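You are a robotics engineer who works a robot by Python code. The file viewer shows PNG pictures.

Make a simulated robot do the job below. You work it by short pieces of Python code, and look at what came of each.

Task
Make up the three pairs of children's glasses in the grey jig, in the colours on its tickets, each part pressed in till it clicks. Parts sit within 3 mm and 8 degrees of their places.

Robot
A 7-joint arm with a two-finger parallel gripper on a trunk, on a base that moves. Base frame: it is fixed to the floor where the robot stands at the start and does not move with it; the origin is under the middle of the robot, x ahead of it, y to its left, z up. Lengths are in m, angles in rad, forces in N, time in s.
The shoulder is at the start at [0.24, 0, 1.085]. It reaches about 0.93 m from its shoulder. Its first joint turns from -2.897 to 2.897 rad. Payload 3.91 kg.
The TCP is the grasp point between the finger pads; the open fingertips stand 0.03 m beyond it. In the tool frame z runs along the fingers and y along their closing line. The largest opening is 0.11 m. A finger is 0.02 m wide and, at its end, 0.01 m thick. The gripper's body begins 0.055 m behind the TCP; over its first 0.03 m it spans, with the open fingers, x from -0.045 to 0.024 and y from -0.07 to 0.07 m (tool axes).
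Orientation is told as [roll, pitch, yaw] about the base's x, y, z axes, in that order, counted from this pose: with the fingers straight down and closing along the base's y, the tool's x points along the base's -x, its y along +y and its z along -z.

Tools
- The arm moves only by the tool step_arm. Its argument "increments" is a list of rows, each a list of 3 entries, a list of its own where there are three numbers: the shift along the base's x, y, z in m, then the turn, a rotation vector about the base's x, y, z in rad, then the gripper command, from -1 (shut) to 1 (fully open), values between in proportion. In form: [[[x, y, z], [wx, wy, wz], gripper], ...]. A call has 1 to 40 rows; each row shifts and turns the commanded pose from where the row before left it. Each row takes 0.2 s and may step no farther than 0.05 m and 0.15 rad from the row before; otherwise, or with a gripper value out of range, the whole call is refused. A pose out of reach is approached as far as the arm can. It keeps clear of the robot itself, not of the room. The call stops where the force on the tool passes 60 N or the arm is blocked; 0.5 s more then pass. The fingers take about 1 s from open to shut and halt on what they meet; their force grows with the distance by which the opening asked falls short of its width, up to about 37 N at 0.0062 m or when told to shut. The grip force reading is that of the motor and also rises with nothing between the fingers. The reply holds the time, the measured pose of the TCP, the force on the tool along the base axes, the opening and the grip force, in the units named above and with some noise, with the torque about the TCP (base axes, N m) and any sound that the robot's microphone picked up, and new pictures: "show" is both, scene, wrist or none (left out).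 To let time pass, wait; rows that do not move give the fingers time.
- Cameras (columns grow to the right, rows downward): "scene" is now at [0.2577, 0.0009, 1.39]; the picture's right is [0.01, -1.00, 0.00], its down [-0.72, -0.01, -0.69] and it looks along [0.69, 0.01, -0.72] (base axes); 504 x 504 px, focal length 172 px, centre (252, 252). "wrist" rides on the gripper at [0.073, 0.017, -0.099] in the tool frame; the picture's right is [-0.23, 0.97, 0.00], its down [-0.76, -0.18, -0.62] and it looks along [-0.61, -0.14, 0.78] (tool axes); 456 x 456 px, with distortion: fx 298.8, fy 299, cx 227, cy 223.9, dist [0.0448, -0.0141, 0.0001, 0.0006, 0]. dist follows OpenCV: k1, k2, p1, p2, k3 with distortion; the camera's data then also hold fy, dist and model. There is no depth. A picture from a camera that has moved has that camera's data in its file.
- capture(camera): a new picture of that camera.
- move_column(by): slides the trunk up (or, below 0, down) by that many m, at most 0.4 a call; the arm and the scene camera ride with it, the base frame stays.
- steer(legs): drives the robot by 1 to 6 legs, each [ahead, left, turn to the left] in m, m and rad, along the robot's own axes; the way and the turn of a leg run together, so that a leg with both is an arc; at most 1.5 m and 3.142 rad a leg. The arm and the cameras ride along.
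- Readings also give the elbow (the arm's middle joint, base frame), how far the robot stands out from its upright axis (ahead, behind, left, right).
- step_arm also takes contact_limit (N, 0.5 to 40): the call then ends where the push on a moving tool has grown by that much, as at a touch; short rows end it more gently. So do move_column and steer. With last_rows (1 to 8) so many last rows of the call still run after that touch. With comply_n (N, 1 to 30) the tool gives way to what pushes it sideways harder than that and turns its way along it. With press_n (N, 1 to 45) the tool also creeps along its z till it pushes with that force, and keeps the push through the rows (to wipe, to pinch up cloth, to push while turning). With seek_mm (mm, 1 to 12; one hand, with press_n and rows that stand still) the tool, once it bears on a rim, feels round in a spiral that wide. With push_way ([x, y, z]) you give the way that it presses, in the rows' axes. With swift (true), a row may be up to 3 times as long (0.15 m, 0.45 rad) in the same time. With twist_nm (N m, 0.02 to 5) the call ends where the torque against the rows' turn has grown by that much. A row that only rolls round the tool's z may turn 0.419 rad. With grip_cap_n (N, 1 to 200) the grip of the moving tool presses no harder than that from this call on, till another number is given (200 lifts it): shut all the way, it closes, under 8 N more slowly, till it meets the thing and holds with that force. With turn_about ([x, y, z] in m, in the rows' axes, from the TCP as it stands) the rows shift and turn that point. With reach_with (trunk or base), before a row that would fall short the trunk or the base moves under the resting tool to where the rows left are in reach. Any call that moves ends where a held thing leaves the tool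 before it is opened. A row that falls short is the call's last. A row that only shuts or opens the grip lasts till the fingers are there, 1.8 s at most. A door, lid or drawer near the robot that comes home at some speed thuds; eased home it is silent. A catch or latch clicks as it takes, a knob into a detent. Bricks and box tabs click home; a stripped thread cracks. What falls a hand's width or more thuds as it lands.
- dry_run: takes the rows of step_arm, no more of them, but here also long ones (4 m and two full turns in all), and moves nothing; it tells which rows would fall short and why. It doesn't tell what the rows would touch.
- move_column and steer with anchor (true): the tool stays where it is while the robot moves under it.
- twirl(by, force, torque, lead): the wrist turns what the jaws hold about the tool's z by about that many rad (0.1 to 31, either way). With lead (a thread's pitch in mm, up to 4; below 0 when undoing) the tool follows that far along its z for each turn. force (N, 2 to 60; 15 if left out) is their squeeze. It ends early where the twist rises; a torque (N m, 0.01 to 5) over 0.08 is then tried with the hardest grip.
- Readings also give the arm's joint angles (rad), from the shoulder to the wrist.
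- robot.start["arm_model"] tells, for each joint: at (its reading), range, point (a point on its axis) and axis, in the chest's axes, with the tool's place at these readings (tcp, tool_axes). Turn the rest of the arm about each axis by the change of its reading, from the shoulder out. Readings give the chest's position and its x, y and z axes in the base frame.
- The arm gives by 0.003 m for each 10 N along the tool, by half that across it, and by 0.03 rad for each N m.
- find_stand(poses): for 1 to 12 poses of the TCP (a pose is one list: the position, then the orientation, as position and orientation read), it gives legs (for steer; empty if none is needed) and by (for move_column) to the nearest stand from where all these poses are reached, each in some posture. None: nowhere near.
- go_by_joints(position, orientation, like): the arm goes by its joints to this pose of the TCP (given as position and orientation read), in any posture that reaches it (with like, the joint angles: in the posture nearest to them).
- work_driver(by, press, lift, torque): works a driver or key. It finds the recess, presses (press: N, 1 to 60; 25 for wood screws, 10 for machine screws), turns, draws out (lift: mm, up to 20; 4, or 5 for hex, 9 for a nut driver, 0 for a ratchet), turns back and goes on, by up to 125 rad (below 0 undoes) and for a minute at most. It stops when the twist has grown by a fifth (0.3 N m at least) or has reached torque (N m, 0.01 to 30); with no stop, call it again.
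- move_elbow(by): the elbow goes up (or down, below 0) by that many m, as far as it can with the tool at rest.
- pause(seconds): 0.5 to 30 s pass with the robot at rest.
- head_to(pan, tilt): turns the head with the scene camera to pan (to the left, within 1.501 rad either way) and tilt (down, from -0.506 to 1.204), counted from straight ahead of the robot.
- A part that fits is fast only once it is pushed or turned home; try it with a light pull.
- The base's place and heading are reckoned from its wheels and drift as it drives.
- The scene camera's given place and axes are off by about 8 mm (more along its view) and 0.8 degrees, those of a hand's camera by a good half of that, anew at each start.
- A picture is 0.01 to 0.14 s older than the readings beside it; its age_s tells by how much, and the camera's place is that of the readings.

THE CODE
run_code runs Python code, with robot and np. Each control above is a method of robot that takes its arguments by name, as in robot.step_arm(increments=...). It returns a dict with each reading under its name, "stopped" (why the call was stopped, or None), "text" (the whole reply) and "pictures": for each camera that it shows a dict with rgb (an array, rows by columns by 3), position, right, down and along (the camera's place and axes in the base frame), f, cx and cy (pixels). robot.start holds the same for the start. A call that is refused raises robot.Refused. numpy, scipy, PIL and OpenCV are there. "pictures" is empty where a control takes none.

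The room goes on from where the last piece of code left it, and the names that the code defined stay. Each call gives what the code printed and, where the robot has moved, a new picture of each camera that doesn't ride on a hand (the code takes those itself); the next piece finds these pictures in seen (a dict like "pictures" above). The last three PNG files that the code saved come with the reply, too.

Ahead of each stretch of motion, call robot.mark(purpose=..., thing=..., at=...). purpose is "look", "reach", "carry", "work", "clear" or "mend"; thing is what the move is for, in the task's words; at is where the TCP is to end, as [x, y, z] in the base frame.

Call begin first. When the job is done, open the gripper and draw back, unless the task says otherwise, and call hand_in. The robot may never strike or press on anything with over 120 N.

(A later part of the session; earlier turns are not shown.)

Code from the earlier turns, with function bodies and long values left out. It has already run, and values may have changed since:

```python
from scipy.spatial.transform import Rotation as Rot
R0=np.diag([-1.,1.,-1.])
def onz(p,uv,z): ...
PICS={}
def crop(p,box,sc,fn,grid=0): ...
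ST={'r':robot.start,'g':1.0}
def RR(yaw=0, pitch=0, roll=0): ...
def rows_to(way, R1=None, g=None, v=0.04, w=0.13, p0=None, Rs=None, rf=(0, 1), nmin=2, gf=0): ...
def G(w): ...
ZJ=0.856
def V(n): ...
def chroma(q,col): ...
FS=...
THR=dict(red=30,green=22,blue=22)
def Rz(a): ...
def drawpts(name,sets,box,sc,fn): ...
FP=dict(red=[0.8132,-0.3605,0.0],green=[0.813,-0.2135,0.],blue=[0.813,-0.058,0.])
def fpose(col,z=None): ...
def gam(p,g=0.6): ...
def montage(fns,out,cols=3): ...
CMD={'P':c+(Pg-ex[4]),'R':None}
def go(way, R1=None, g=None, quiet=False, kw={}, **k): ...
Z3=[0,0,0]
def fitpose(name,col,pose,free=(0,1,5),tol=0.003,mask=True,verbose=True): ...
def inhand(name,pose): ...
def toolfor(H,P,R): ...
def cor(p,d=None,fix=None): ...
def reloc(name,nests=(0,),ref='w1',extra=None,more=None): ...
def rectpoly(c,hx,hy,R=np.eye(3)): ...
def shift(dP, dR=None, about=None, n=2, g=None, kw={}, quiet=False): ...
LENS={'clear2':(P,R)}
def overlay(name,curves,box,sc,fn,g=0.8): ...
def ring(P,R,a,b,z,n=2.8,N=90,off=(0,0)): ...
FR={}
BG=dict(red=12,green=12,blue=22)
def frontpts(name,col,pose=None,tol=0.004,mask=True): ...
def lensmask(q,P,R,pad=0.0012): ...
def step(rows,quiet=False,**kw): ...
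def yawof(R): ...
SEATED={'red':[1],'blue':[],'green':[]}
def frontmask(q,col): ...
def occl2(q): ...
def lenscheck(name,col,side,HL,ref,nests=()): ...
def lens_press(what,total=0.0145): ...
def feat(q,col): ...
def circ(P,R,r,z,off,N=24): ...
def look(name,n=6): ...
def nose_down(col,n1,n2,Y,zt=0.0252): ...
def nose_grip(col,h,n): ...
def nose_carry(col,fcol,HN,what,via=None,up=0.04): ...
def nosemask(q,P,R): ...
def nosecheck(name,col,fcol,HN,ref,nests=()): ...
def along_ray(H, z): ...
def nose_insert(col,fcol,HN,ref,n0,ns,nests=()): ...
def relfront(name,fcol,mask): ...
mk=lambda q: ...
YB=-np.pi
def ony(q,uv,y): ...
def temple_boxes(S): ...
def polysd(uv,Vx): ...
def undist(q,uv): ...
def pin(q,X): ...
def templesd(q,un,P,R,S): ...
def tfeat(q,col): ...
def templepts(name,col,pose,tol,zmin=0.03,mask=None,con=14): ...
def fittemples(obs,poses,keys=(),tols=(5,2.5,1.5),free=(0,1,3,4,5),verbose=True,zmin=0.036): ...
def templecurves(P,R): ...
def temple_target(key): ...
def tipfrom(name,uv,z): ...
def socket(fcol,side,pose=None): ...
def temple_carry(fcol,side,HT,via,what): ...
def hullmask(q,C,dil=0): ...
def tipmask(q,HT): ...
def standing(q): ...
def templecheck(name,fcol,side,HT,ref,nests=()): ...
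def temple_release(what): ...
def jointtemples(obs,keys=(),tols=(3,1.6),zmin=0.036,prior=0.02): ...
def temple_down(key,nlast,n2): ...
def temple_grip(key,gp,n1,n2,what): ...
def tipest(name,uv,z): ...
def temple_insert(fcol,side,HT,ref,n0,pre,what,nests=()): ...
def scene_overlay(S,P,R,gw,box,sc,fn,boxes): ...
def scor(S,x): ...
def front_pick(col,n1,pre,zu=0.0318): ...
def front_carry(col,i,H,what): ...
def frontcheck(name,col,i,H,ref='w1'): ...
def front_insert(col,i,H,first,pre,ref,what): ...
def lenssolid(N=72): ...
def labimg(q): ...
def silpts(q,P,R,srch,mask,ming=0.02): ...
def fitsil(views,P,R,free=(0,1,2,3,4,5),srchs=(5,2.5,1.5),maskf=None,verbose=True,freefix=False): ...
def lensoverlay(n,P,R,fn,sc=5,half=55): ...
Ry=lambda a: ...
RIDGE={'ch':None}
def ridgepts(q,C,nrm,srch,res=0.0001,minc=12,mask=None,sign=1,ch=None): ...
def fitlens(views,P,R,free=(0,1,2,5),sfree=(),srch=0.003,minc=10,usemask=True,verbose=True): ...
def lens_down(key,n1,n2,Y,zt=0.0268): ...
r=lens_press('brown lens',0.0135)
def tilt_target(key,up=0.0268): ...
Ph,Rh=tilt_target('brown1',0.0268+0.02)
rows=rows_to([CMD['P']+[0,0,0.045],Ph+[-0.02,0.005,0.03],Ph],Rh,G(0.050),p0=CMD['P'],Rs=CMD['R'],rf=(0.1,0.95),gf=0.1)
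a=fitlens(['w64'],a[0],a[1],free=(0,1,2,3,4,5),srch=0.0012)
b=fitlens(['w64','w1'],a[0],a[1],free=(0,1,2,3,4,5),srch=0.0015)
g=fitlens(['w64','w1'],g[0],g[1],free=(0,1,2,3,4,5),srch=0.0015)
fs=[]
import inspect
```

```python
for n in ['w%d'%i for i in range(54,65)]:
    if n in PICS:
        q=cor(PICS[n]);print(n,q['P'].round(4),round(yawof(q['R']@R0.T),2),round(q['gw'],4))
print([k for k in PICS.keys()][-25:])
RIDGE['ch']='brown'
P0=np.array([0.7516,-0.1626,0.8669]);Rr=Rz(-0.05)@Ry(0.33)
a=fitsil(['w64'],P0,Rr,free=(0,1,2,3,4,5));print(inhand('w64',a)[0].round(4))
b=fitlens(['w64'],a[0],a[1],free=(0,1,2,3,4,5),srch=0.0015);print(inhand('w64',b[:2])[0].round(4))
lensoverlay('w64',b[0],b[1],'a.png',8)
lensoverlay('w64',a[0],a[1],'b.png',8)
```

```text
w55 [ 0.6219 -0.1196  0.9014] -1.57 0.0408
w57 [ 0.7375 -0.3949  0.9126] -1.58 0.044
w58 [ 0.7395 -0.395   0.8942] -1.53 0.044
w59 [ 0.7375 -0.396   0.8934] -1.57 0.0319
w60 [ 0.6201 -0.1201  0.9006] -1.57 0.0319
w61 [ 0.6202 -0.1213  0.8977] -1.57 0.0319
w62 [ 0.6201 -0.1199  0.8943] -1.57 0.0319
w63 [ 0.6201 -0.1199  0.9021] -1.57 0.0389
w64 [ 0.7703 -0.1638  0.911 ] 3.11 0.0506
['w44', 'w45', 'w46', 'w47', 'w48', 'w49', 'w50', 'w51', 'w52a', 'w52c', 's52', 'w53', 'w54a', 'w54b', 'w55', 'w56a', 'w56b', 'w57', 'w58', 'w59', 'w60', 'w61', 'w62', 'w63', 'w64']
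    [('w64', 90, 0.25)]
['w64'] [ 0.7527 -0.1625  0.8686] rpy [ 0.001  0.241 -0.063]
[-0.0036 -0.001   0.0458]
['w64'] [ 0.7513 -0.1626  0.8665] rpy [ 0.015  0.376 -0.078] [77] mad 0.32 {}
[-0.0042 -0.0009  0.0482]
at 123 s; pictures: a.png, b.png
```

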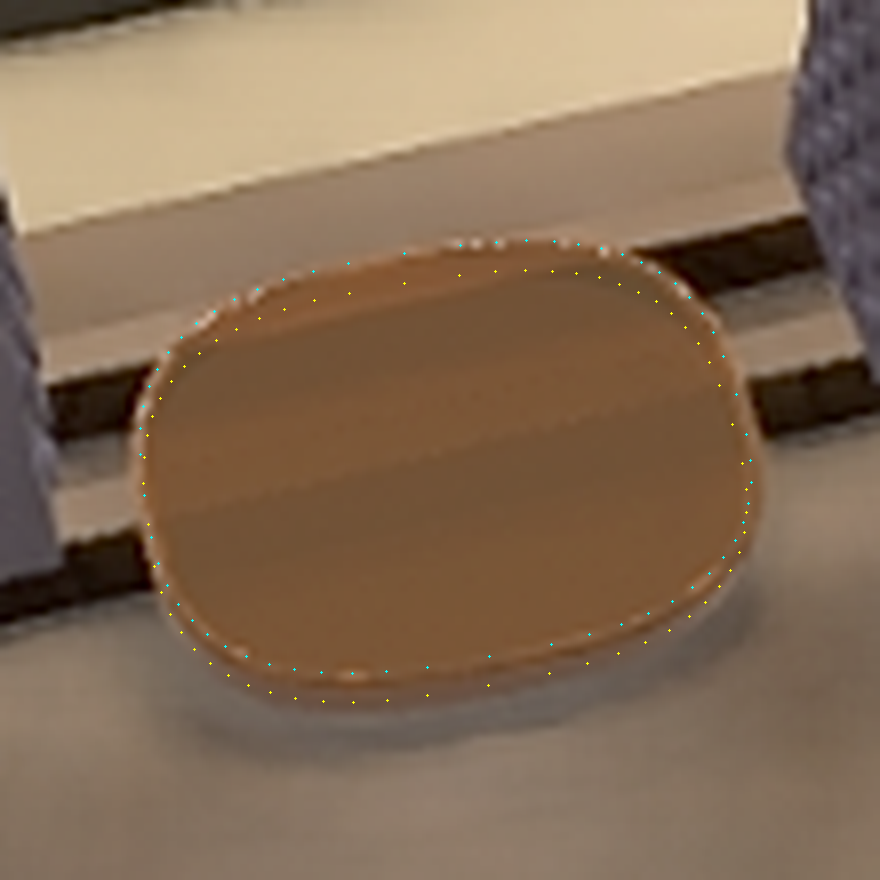

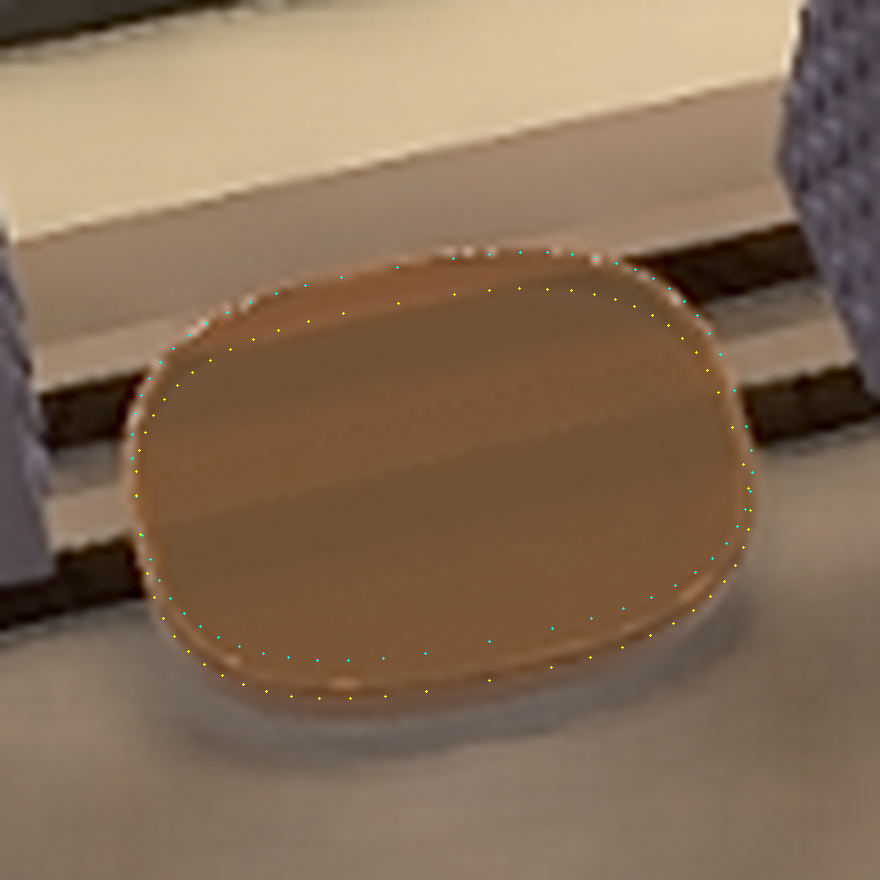

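```python
P2,R2=LENS['brown2']
for n in ['w57','w58']:
    b=fitlens([n],P2,R2,free=(0,1,2,3,4,5),srch=0.0015)
    c=fitlens([n],P2,R2,free=(0,1,5),srch=0.0015)
    c2=fitlens([n],c[0],c[1],free=(0,1,5),sfree=('a','b'),srch=0.0015)
    a=fitsil([n],P2,R2,free=(0,1,2,3,4,5))
    lensoverlay(n,c[0],c[1],'a.png' if n=='w57' else 'b.png',8)
```

```text
['w57'] [ 0.7363 -0.3954  0.8692] rpy [ 0.011  0.001 -0.012] [72] mad 0.23 {}
['w57'] [ 0.7361 -0.3959  0.8681] rpy [-0.     0.    -0.003] [70] mad 0.27 {}
['w57'] [ 0.7361 -0.3959  0.8681] rpy [-0.     0.    -0.008] [71] mad 0.26 {'a': 0.0215, 'b': 0.0162}
    [('w57', 90, 0.36)]
['w57'] [ 0.7367 -0.3973  0.867 ] rpy [0.005 0.094 0.051]
['w58'] [ 0.7374 -0.3959  0.8677] rpy [-0.01   0.01  -0.002] [69] mad 0.27 {}
['w58'] [ 0.7374 -0.3957  0.8681] rpy [-0.     0.    -0.009] [70] mad 0.29 {}
['w58'] [ 0.7374 -0.3957  0.8681] rpy [-0.     0.    -0.011] [70] mad 0.25 {'a': 0.0216, 'b': 0.0161}
    [('w58', 90, 0.49)]
['w58'] [ 0.738  -0.3965  0.869 ] rpy [0.051 0.041 0.037]
at 123 s; pictures: a.png, b.png
```

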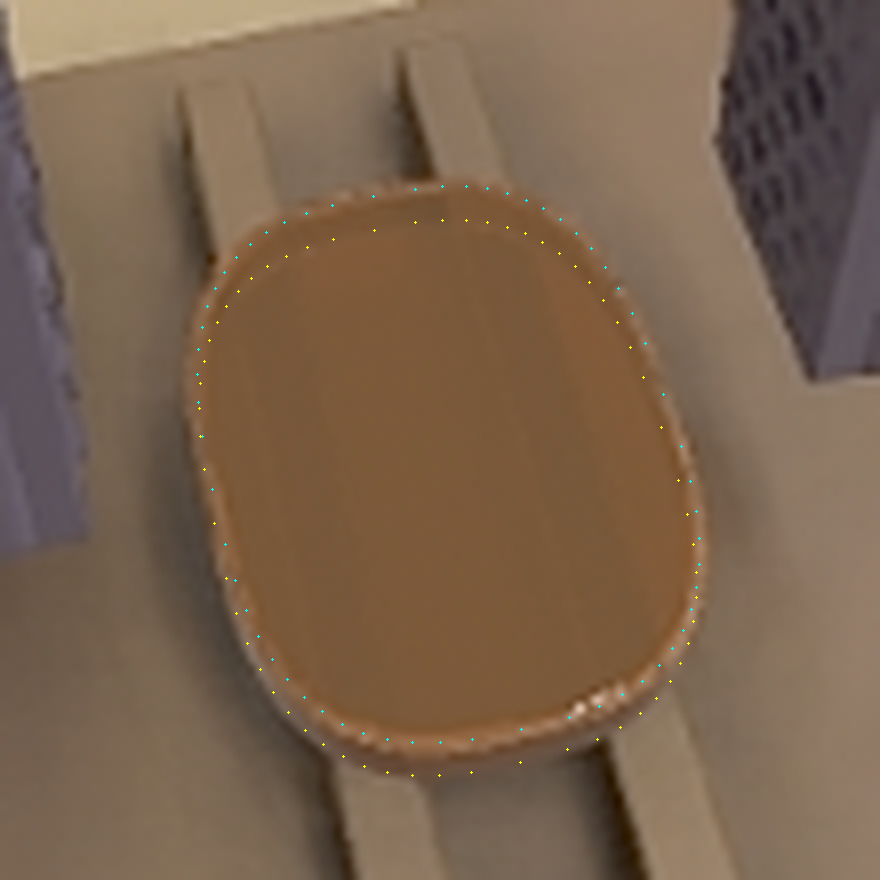

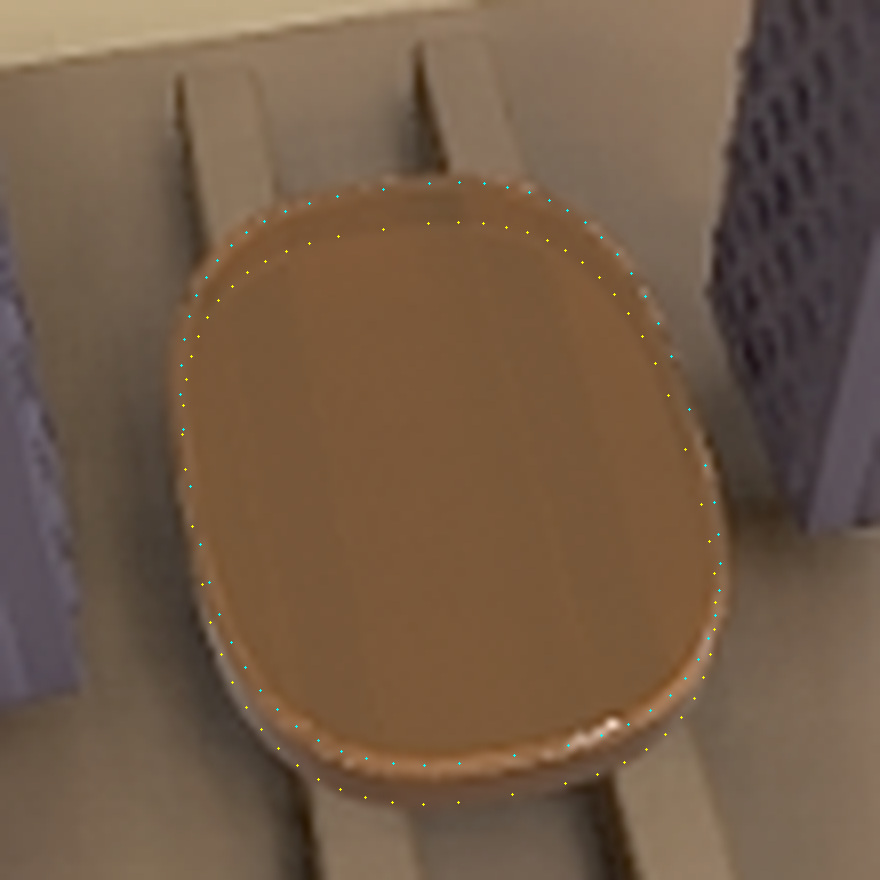

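```python
g2=None
RIDGE['ch']='grey';g2=fitlens(['w64'],[0.7515,-0.2225,0.867],Ry(0.36),free=(0,1,2,3,4,5),srch=0.002);RIDGE['ch']='brown'
LENS['brown1']=(np.array([0.7519,-0.1626,0.8671]),Rz(-0.072)@Ry(0.365))
Pg,Rg=tilt_target('brown1',0.0272);q=cor(PICS['w64']);dP=Pg-q['P'];dR=Rot.from_matrix(Rg@q['R'].T).as_rotvec();print((dP*1000).round(1),(dR*1000).round(1))
robot.mark(purpose='reach',thing='second brown lens',at=Pg.round(4).tolist())
end=CMD['P']+dP;n_=LENS['brown1'][1][:,2]
go([end+n_*0.010,end],Rot.from_rotvec(dR*[.7,.9,.9]).as_matrix()@CMD['R'],G(0.0496),v=0.009,rf=(0,0.6),kw=dict(contact_limit=4))
look('w65');b=fitlens(['w65'],*LENS['brown1'],free=(0,1,2,3,4,5),srch=0.002);h=inhand('w65',b[:2]);print(h[0].round(4),Rot.from_matrix(h[1]@RR(YB)).as_rotvec().round(3))
lensoverlay('w65',b[0],b[1],'a.png',6,half=80)
```

```text
['w64'] [ 0.7501 -0.2237  0.8644] rpy [-0.013  0.41   0.012] [53] mad 0.28 {}
[ -8.7   0.5 -18.5] [  7.4  48.7 -41.4]
{'t': 124.5, 'position': [0.7605, -0.1629, 0.8937], 'wrist_force': [-0.3, -0.2, -0.5], 'moment': [-0.03, 0.0, 0.02], 'grip_width': 0.0506, 'finger_force': 0.0}
   exact [ 0.7608 -0.162   0.8916] off cmd mm [ 0.7  3.  -1.1] mrad [ 1.8 -0.8 -0.8]
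['w65'] [ 0.7514 -0.1614  0.8669] rpy [-0.028  0.401 -0.011] [77] mad 0.28 {}
[ 0.     -0.0001  0.0272] [-0.047 -0.041 -0.042]
at 124 s; pictures: scene, a.png
```

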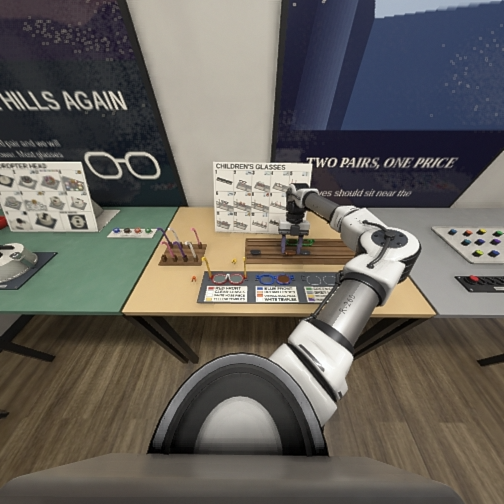

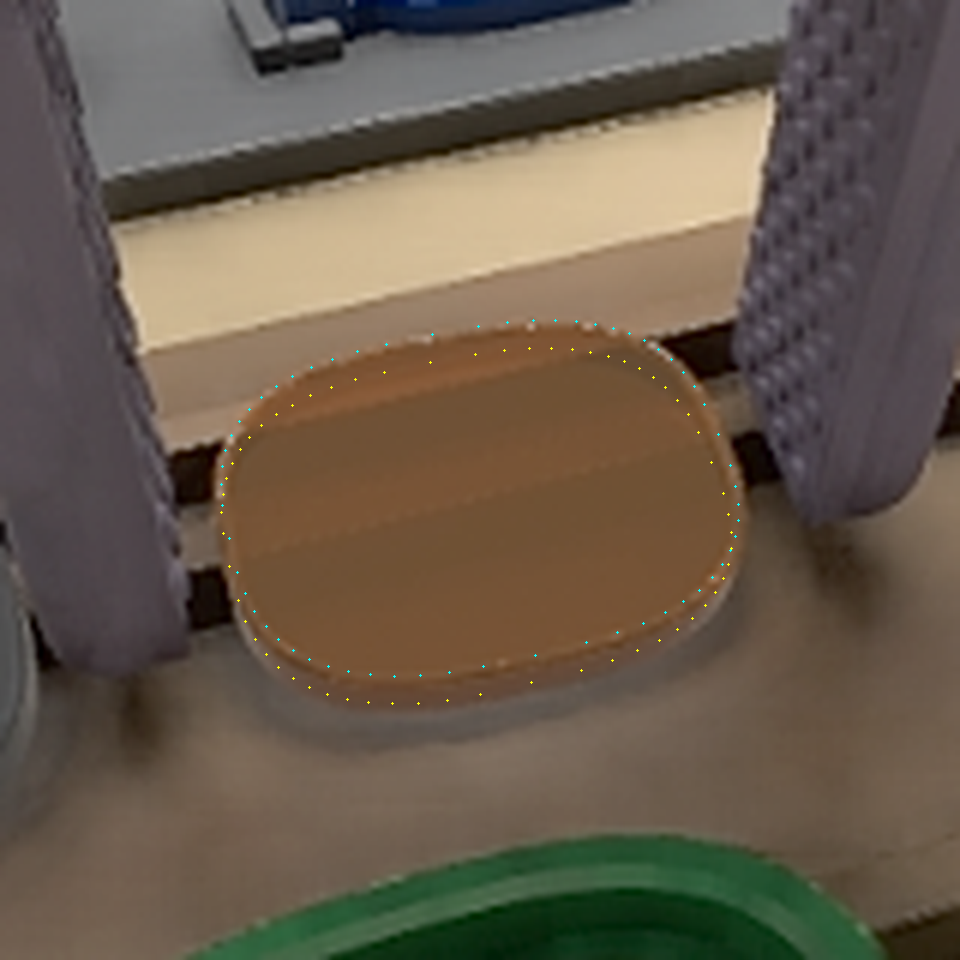

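```python
step([[(CMD['R']@[0,0,0.0004]).tolist(),Z3,-1],[Z3,Z3,-1]],grip_cap_n=12)
look('w66');q=cor(PICS['w66']);Pn=q['P']+q['R']@[0,0,0.0268];Rn=q['R']@RR(YB).T
a=fitlens(['w66'],Pn,Rn,free=(0,1,5),usemask=False);b=fitlens(['w66'],Pn,Rn,free=(0,1,2,3,4,5),usemask=False)
for x in (a,b):
    h=inhand('w66',x[:2]);print(h[0].round(4),Rot.from_matrix(RR(YB)@h[1]).as_rotvec().round(3))
lensoverlay('w66',b[0],b[1],'a.png',8,half=60)
```

```text
{'t': 125.8, 'position': [0.7604, -0.163, 0.8937], 'wrist_force': [0.3, -0.5, -0.4], 'moment': [0.0, -0.01, 0.02], 'grip_width': 0.0429, 'finger_force': 10.1}
   exact [ 0.7606 -0.162   0.8916] off cmd mm [ 0.7  3.  -0.7] mrad [ 1.7 -0.9 -0.9]
['w66'] [ 0.7519 -0.1616  0.8672] rpy [ 0.029  0.357 -0.096] [68] mad 0.57 {}
['w66'] [ 0.7507 -0.1611  0.8663] rpy [-0.018  0.408 -0.029] [78] mad 0.34 {}
[ 0.0005 -0.0001  0.0266] [ 0.008  0.    -0.022]
[-0.0003 -0.0005  0.0279] [-0.038  0.049  0.027]
at 126 s; pictures: scene, a.png
```

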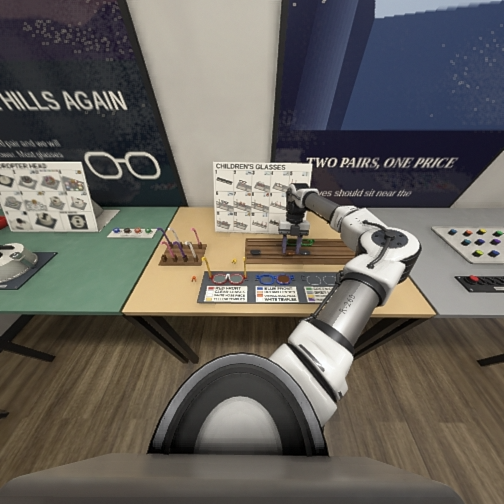

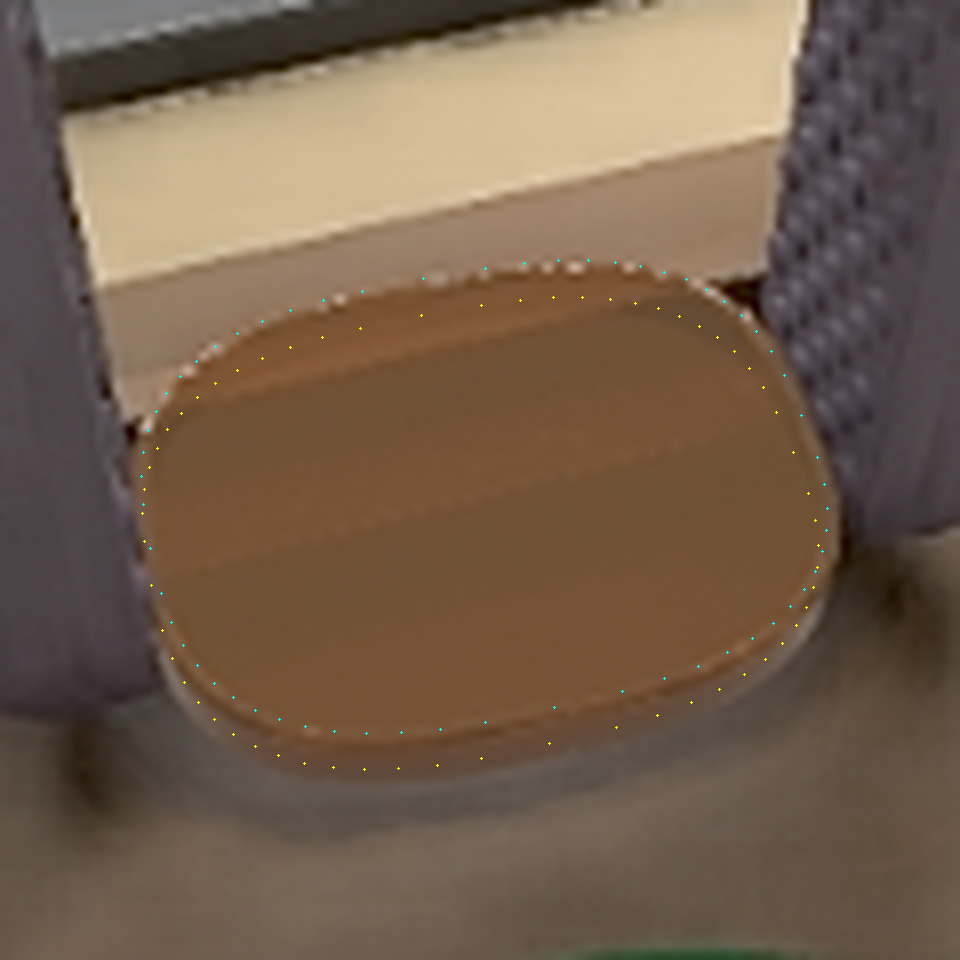

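```python
HL=(np.array([0.0,-0.0003,0.0272]),RR(YB).T)
def lens_carry2(col,side,HL,what,hz=0.019):
    Pf,Rf=FR[col];seat=Pf+Rf@[0,side*0.030,0]
    Pt,Rt=toolfor(HL,np.r_[seat[:2],ZJ+hz],Rf)
    robot.mark(purpose='carry',thing=what,at=[round(Pt[0],4),round(Pt[1],4),0.899])
    d=CMD['P']-Pt;d[2]=0;d=d/np.linalg.norm(d)
    go([CMD['P']+[0.003,0,0.034],Pt+d*0.022+[0,0,0.022],Pt],Rt,v=0.035,rf=(0.1,0.8))
lens_carry2('blue',1,HL,'second brown lens')
look('w67');reloc('w67',(),ref='w55',extra=standing(cor(PICS['w67'])));q=cor(PICS['w67'])
Pn,Rn=q['P']+q['R']@HL[0],q['R']@HL[1]
a=fitlens(['w67'],Pn,Rn,free=(0,1,5),usemask=False,srch=0.0015);b=fitlens(['w67'],Pn,Rn,free=(0,1,2,3,4,5),usemask=False,srch=0.0015)
for x in (a,b):
    h=inhand('w67',x[:2]);print(h[0].round(4),Rot.from_matrix(RR(YB)@h[1]).as_rotvec().round(3))
first=lenscheck('w67','blue',1,HL,'w55')
lensoverlay('w67',b[0],b[1],'a.png',6,half=80)
```

```text
{'t': 127.8, 'position': [0.6198, -0.0576, 0.9037], 'wrist_force': [-0.8, 0.1, 0.4], 'moment': [-0.01, 0.02, -0.01], 'grip_width': 0.0429, 'finger_force': 10.2}
   exact [ 0.6201 -0.0576  0.9027] off cmd mm [ 0.6  2.9 -1.3] mrad [ 0.2 -2.2  0.3]
  n [38] mad [0.1]
w67 fix mm [ 0.75 -1.19 -0.09] mrad [-0.4  0.2  0.3]
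['w67'] [ 0.6205 -0.0575  0.8754] rpy [-0.    -0.002 -0.122] [41] mad 0.96 {}
['w67'] [ 0.6216 -0.0581  0.876 ] rpy [-0.07   0.081  0.038] [50] mad 0.35 {}
[-0.0004 -0.0013  0.0272] [-0.     0.    -0.122]
[ 0.0007 -0.0008  0.0266] [-0.068  0.085  0.035]
  n [38] mad [0.1]
w67 fix mm [ 0.75 -1.19 -0.09] mrad [-0.4  0.2  0.3]
w67 blue [ 0.6192 -0.0907  0.8578] [0.     0.     0.0111] 340 mad 0.71
lens underside to rim top mm [-2.08 -2.12 -6.62] mrad [ 0.1  2.1 11.2]
at 128 s; pictures: scene, a.png
```

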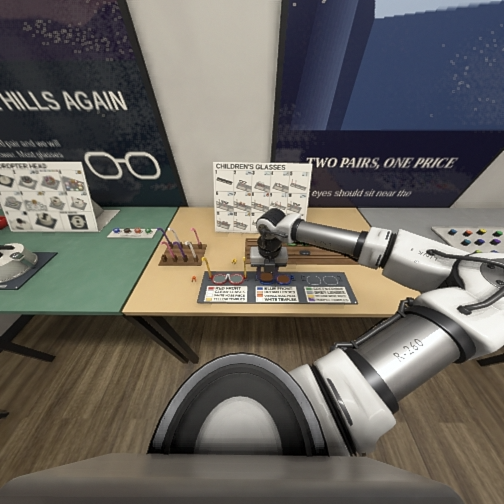

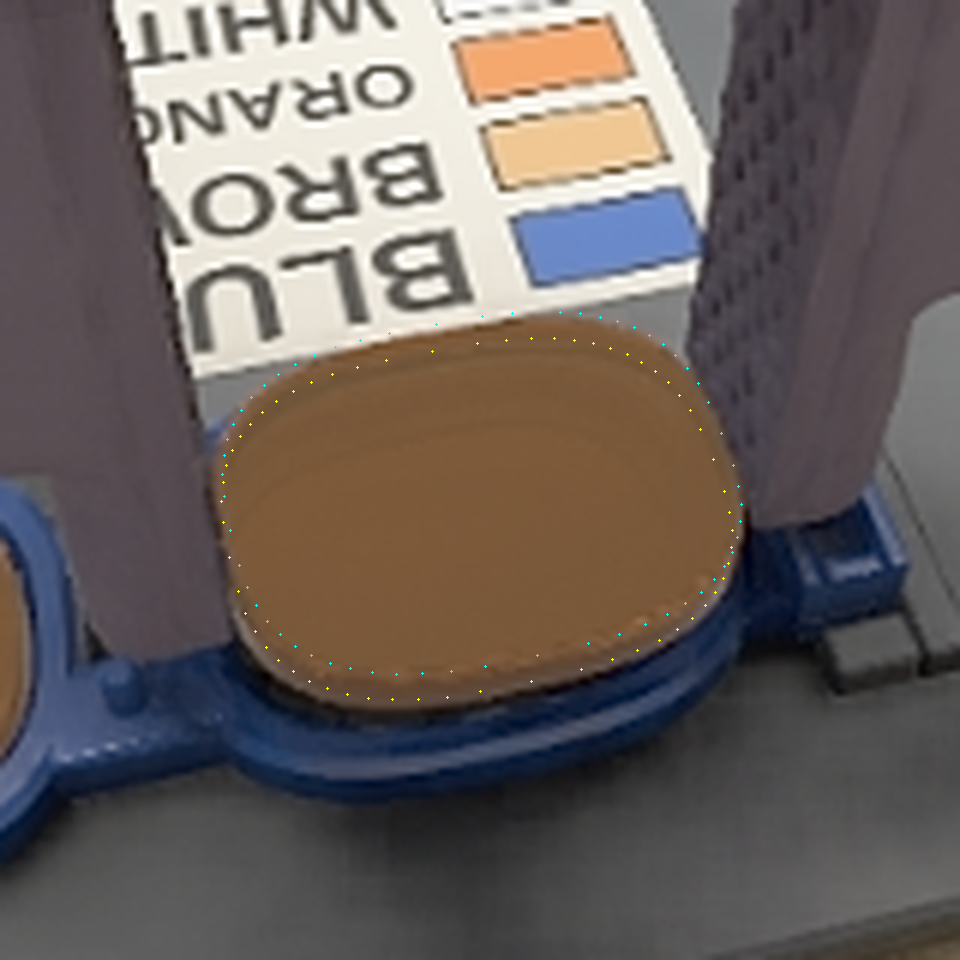

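```python
HL=(np.array([0.0,-0.0004,0.0273]),RR(YB).T@Rot.from_rotvec([-0.03,0.04,0.015]).as_matrix())
q=cor(PICS['w67']);Pn,Rn=q['P']+q['R']@HL[0],q['R']@HL[1]
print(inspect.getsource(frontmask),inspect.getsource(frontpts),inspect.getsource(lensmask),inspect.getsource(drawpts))
m=occl2(q)|lensmask(q,Pn,Rn)|frontmask(q,'blue')
ps=fitpose('w67','blue',FR['blue'],mask=m,tol=0.002)
uv=frontpts('w67','blue',ps,0.0012,m)
def frontcurves(Pf,Rf):
    c=[]
    for s in(1,-1):
        c.append((ring(Pf,Rf,FS['ao'],FS['bo'],0.0048,off=(0,s*.03),N=70),(255,255,0)))
        c.append((ring(Pf,Rf,0.0228,0.0176,0.0063,off=(0,s*.03),N=70),(0,255,255)))
        Q=rectpoly(Pf+Rf@[0.008,s*0.0628,0.0108],0.0061,0.0046,Rf);c.append((np.vstack([np.linspace(Q[i],Q[i+1],8) for i in range(4)]),(0,255,0)))
    c.append((circ(Pf,Rf,0.0019,0.0095,(0.009,0),12),(255,0,0)))
    return c
overlay('w67',frontcurves(*ps)+[(onz(q,uv,ZJ),(255,0,255))],(40,230,320,380),4.2,'a.png',0.7)
lensoverlay('w67',Pn,Rn,'b.png',8,half=60)
```

```text
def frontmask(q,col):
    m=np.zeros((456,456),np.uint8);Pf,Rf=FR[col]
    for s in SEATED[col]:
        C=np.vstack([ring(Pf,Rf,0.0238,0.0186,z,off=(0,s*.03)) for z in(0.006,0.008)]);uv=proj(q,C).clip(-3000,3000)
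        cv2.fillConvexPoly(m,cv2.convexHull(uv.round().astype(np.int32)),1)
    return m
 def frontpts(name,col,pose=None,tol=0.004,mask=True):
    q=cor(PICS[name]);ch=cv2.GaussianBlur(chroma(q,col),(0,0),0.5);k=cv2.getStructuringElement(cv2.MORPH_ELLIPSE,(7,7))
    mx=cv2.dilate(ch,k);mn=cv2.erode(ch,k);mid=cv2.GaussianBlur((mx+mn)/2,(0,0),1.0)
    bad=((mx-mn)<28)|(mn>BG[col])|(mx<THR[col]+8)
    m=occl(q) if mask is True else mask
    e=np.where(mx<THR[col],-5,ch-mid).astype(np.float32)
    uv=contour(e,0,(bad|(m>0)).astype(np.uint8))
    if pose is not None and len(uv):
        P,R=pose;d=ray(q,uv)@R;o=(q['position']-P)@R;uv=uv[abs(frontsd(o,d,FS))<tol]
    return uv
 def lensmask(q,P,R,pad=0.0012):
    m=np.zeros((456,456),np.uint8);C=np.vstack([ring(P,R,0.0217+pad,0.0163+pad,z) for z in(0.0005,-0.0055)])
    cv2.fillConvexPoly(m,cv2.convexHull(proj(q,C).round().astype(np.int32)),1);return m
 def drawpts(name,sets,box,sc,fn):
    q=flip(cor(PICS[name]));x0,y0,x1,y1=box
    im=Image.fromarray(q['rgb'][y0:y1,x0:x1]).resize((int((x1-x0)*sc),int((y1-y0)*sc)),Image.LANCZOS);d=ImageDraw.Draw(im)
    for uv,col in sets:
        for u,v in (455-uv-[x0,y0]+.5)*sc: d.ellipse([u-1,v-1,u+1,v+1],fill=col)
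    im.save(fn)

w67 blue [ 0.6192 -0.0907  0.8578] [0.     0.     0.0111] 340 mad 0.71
at 128 s; pictures: a.png, b.png
```

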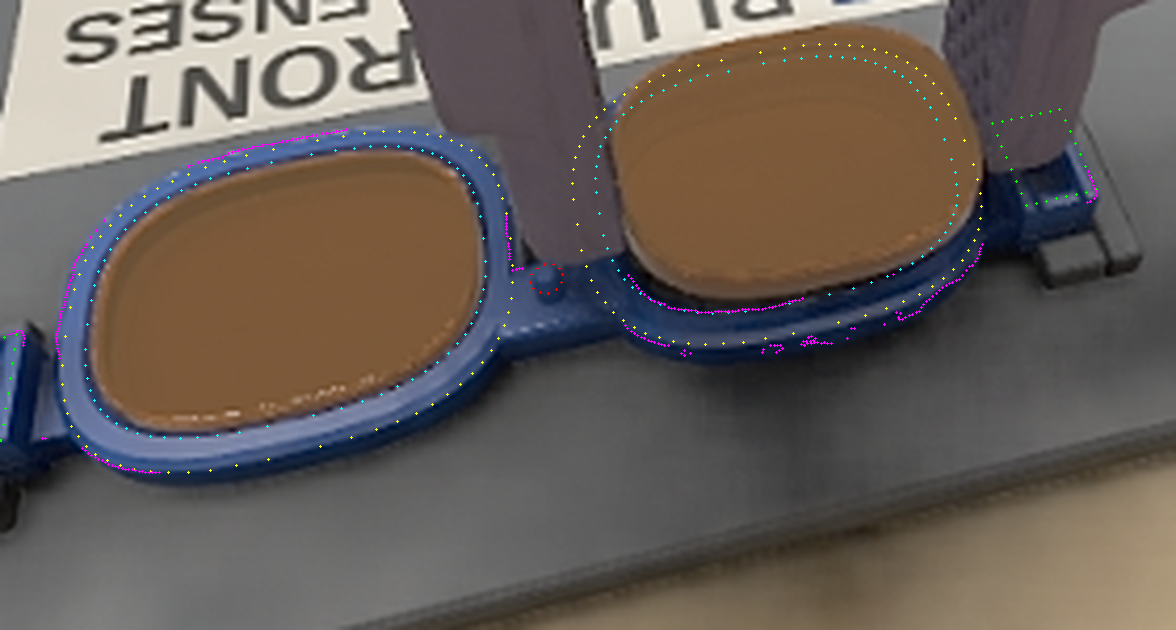

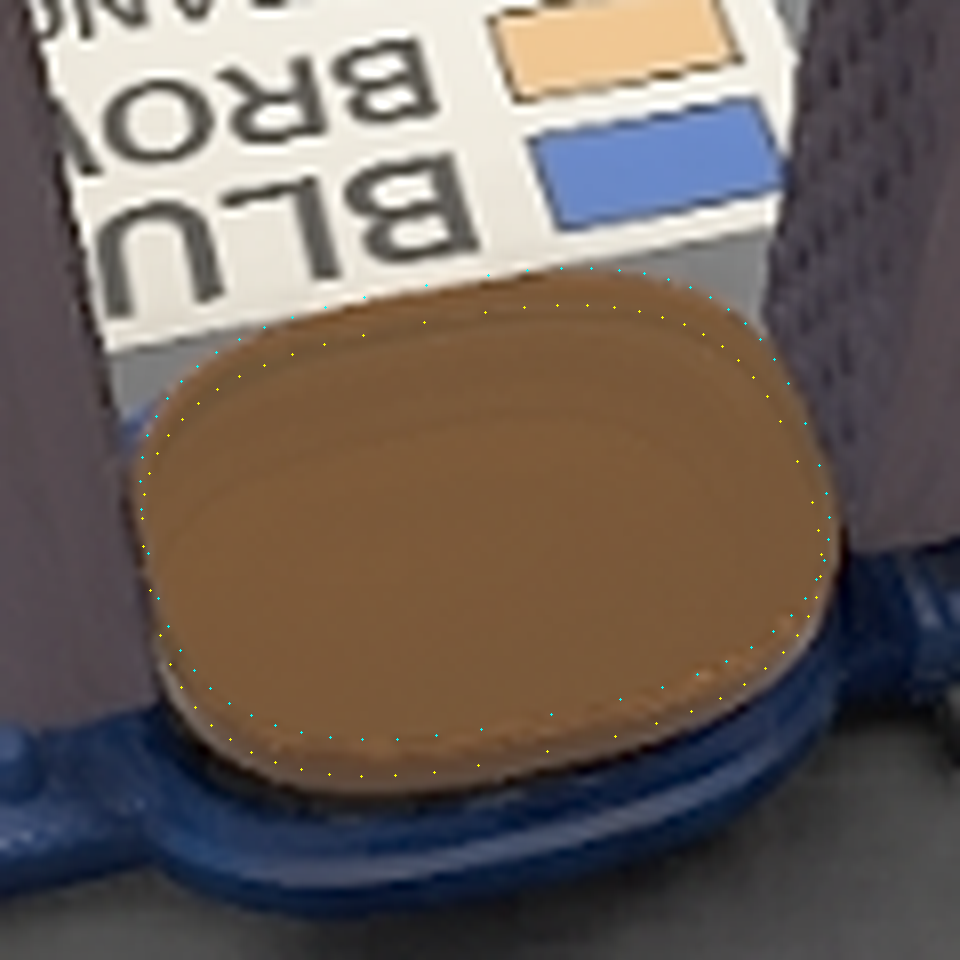

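```python
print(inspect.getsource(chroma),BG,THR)
_chroma0=chroma
def chroma(q,col):
    if col in('blue','green') and ST.get('norm',True):
        a=q['rgb'].astype(np.float32);r,g,b=a[...,0],a[...,1],a[...,2]
        c=(b-(r*.75+g*.25)) if col=='blue' else (g-(r+b)/2)
        return (c/(a.max(2)+12)*150).astype(np.float32)
    return _chroma0(q,col)
HL=(np.array([0.0003,-0.0004,0.0272]),RR(YB).T@Rot.from_rotvec([-0.03,0.05,0.01]).as_matrix())
q=cor(PICS['w67']);Pn,Rn=q['P']+q['R']@HL[0],q['R']@HL[1]
m=occl2(q)|lensmask(q,Pn,Rn)|frontmask(q,'blue')
ps=fitpose('w67','blue',FR['blue'],mask=m,tol=0.002)
uv=frontpts('w67','blue',ps,0.0012,m)
overlay('w67',frontcurves(*ps)+[(onz(q,uv,ZJ),(255,0,255))],(40,230,320,380),4.2,'a.png',0.7)
for n in ['w56b','w60','w63']:
    qq=cor(PICS[n]);mm=occl2(qq)|lensmask(qq,FR['blue'][0]+[0,-.03,.012],np.eye(3),0.004)
    ST['norm']=False;fitpose(n,'blue',FR['blue'],mask=mm,tol=0.002);ST['norm']=True;fitpose(n,'blue',FR['blue'],mask=mm,tol=0.002)
```

```text
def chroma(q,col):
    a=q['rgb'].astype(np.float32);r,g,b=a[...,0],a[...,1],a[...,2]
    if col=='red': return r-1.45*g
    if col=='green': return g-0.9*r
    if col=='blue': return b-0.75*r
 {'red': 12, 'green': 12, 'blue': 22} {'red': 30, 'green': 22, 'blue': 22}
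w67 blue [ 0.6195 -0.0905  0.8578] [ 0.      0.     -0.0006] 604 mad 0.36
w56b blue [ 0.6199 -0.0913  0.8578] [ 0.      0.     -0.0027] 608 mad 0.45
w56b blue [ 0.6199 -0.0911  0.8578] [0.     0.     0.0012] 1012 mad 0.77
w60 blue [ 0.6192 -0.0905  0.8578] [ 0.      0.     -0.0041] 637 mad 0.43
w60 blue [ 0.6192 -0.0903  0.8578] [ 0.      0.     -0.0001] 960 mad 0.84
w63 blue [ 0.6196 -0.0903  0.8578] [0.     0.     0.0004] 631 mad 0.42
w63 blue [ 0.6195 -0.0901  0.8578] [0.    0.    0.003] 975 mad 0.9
at 128 s; pictures: a.png
```

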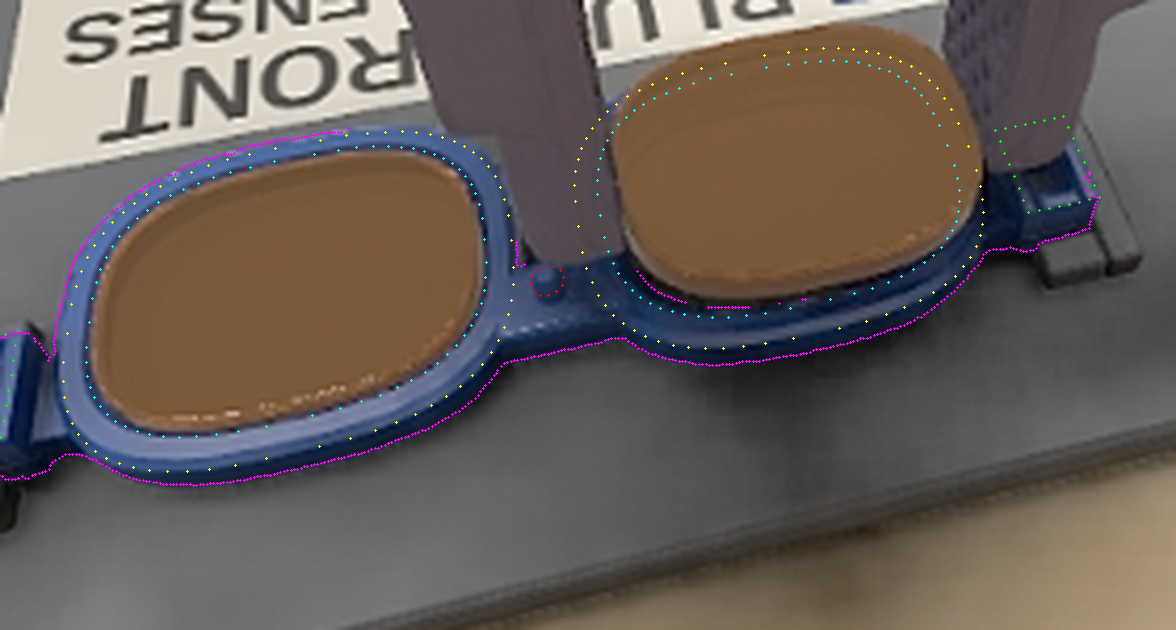

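```python
ST['norm']=True
dP,dR,ab=lenscheck('w67','blue',1,HL,'w55')
shift([dP[0],dP[1],dP[2]+0.0046],[dR[0]*.5,dR[1]*.6,dR[2]],ab)
look('w68');dP,dR,ab=lenscheck('w68','blue',1,HL,'w55')
q=cor(PICS['w68']);Pn,Rn=q['P']+q['R']@HL[0],q['R']@HL[1]
b=fitlens(['w68'],Pn,Rn,free=(0,1,2,3,4,5),usemask=False,srch=0.0015);h=inhand('w68',b[:2]);print(h[0].round(4),Rot.from_matrix(RR(YB)@h[1]).as_rotvec().round(3))
overlay('w68',frontcurves(*ST['front'])+[(ring(Pn,Rn,0.0215,0.0161,0,N=60),(255,255,255))],(150,220,320,360),6.5,'a.png',0.7)
```

```text
n [38] mad [0.1]
w67 fix mm [ 0.75 -1.19 -0.09] mrad [-0.4  0.2  0.3]
w67 blue [ 0.6195 -0.0905  0.8578] [ 0.      0.     -0.0006] 604 mad 0.36
lens underside to rim top mm [-1.45 -1.95 -6.63] mrad [ 30.1 -47.9 -10.5]
{'t': 128.5, 'position': [0.62, -0.0588, 0.9023], 'wrist_force': [-0.4, 0.1, -0.1], 'moment': [0.01, -0.01, -0.02], 'grip_width': 0.0429, 'finger_force': 10.2}
   exact [ 0.6192 -0.061   0.9014] off cmd mm [ 2.1  2.  -0.5] mrad [-1.4 -1.8  2.2]
  n [38] mad [0.09]
w68 fix mm [ 0.77 -0.49 -0.32] mrad [-0.3 -0.1  0.1]
w68 blue [ 0.6196 -0.0906  0.8578] [ 0.      0.     -0.0005] 571 mad 0.39
lens underside to rim top mm [-1.38  0.15 -5.14] mrad [ 16.5 -19.4  -1.4]
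['w68'] [ 0.622  -0.0607  0.8753] rpy [ 0.018  0.01  -0.036] [42] mad 0.36 {}
[ 0.0012 -0.0004  0.0259] [ 0.004  0.041 -0.027]
at 129 s; pictures: scene, a.png
```

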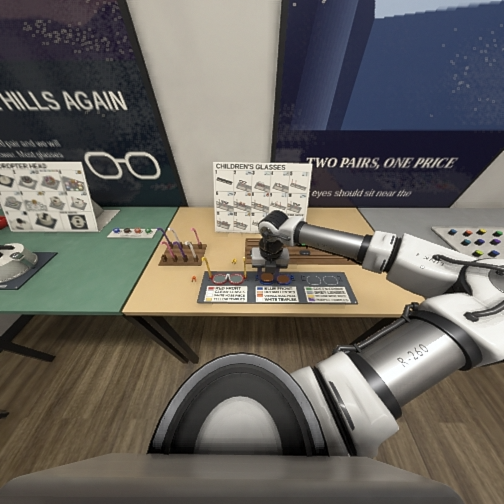

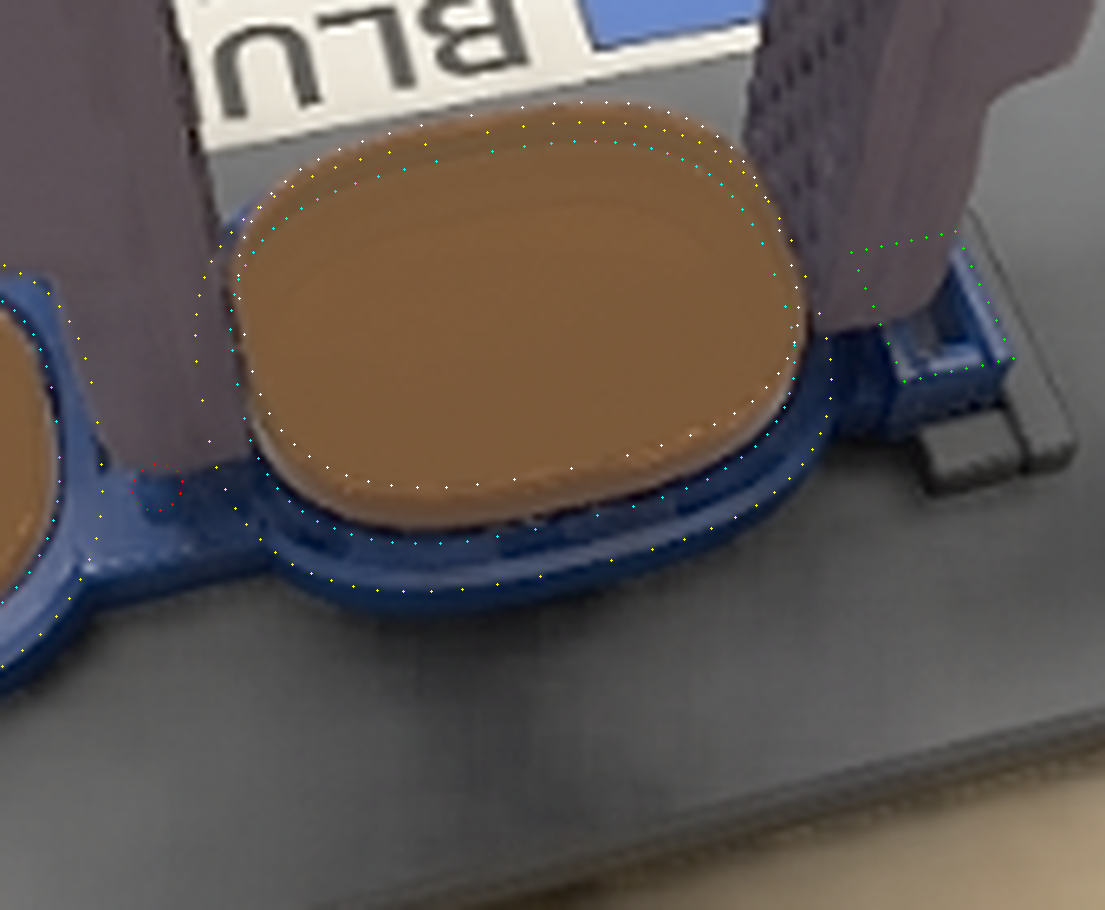

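```python
r=step([[[-0.0016,0.0001,-0.0008],[0.004,-0.008,0],-1]]+[[[0,0,-0.001],Z3,-1]]*5,contact_limit=2.5)
print(r['text'][:300])
look('w69');dP,dR,ab=lenscheck('w69','blue',1,HL,'w55')
q=cor(PICS['w69']);Pn,Rn=q['P']+q['R']@HL[0],q['R']@HL[1]
b=fitlens(['w69'],Pn,Rn,free=(0,1,2,3,4,5),usemask=False,srch=0.0015);h=inhand('w69',b[:2]);print(h[0].round(4),Rot.from_matrix(RR(YB)@h[1]).as_rotvec().round(3))
overlay('w69',frontcurves(*ST['front'])+[(ring(Pn,Rn,0.0215,0.0161,0,N=60),(255,255,255))],(150,220,320,360),6.5,'a.png',0.7)
```

```text
{'t': 130.1, 'position': [0.6178, -0.0607, 0.9001], 'wrist_force': [-0.3, 0.4, 0.4], 'moment': [0.0, 0.01, -0.05], 'grip_width': 0.0429, 'finger_force': 10.5}
   >> stopped in row 5: the force on the tool changed by as much as was asked; the commanded pose now lies on the row's line, as far along as the tool got
   exact [ 0.617 -0.061  0.899] off cmd mm [1.5 1.9 0. ] mrad [0.1 1.1 4.6]
t: 130.1
position: [0.6178, -0.0607, 0.9001]
orientation: [-0.019, 0.037, 3.134]
wrist_force: [-0.3, 0.4, 0.4]
moment: [0.0, 0.01, -0.05]
grip_width: 0.0429
finger_force: 10.5
joint angles: [1.295, 1.824, -1.625, 2.244, -1.422, 1.335, 0.937]
elbow: [0.3702, -0.3253, 1.1701]
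joints allow a turn about
  n [38] mad [0.13]
w69 fix mm [ 0.66 -0.52 -0.16] mrad [-0.5  0.2 -0.4]
w69 blue [ 0.6198 -0.0906  0.8578] [0.     0.     0.0008] 603 mad 0.39
lens underside to rim top mm [ 0.99  0.11 -2.85] mrad [ 11.2 -14.6  -2.2]
['w69'] [ 0.6194 -0.0605  0.8722] rpy [-0.011  0.018 -0.   ] [45] mad 0.51 {}
[ 0.0009 -0.0005  0.0266] [-0.03   0.053  0.007]
at 130 s; pictures: scene, a.png
```

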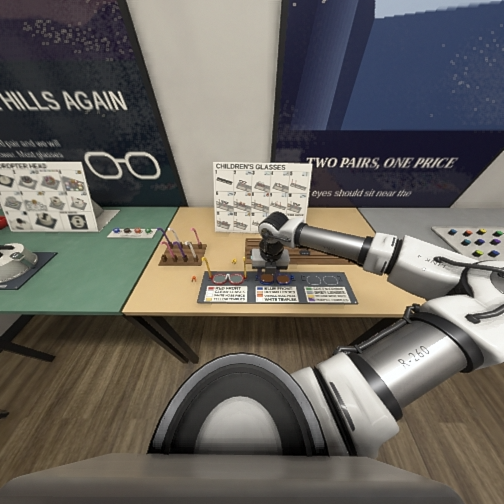

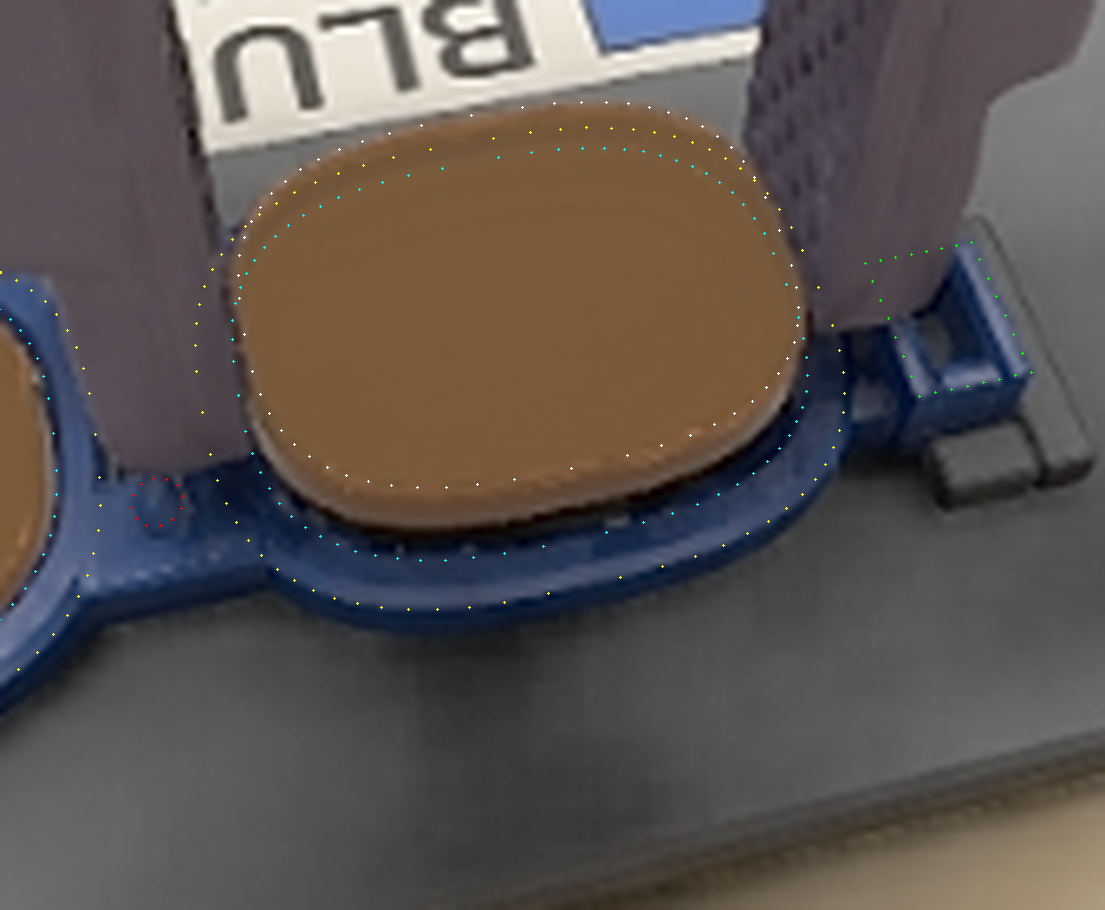

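```python
FR['blue']=ST['front']
g=G(0.049)
step([[[0.0007,0,0.0001],Z3,-1],[Z3,Z3,g],[[0,0,0.003],[0.01,-0.02,0],g]])
look('w70');reloc('w70',(),ref='w55');Pf,Rf=FR['blue']
a=fitlens(['w70'],Pf+Rf@[0,0.03,0.0085],Rf,free=(0,1,2,5),usemask=False,srch=0.002)
b=fitlens(['w70'],a[0],a[1],free=(0,1,2,3,4,5),srch=0.0012,usemask=False)
print(((a[0]-Pf)@Rf-[0,.03,0])*1000)
crop(gam(V('w70'),.7),(40,220,320,370),4.2,'a.png',10)
```

```text
{'t': 131.3, 'position': [0.6175, -0.0596, 0.9046], 'wrist_force': [0.3, 0.0, -0.4], 'moment': [0.01, 0.0, 0.0], 'grip_width': 0.0488, 'finger_force': 0.0}
   exact [ 0.6171 -0.0605  0.9034] off cmd mm [0.9 2.4 1.3] mrad [-0.5 -0.2  3.1]
  n [38] mad [0.1]
w70 fix mm [ 0.99 -0.32 -0.14] mrad [-0.3  0.1 -0.1]
['w70'] [ 0.6212 -0.0611  0.869 ] rpy [-0.     0.     0.034] [49] mad 0.45 {}
['w70'] [ 0.6198 -0.0607  0.8657] rpy [ 0.042  0.102 -0.021] [50] mad 0.2 {}
[ 1.37562229 -0.50109783 11.1519147 ]
at 131 s; pictures: scene, a.png
```

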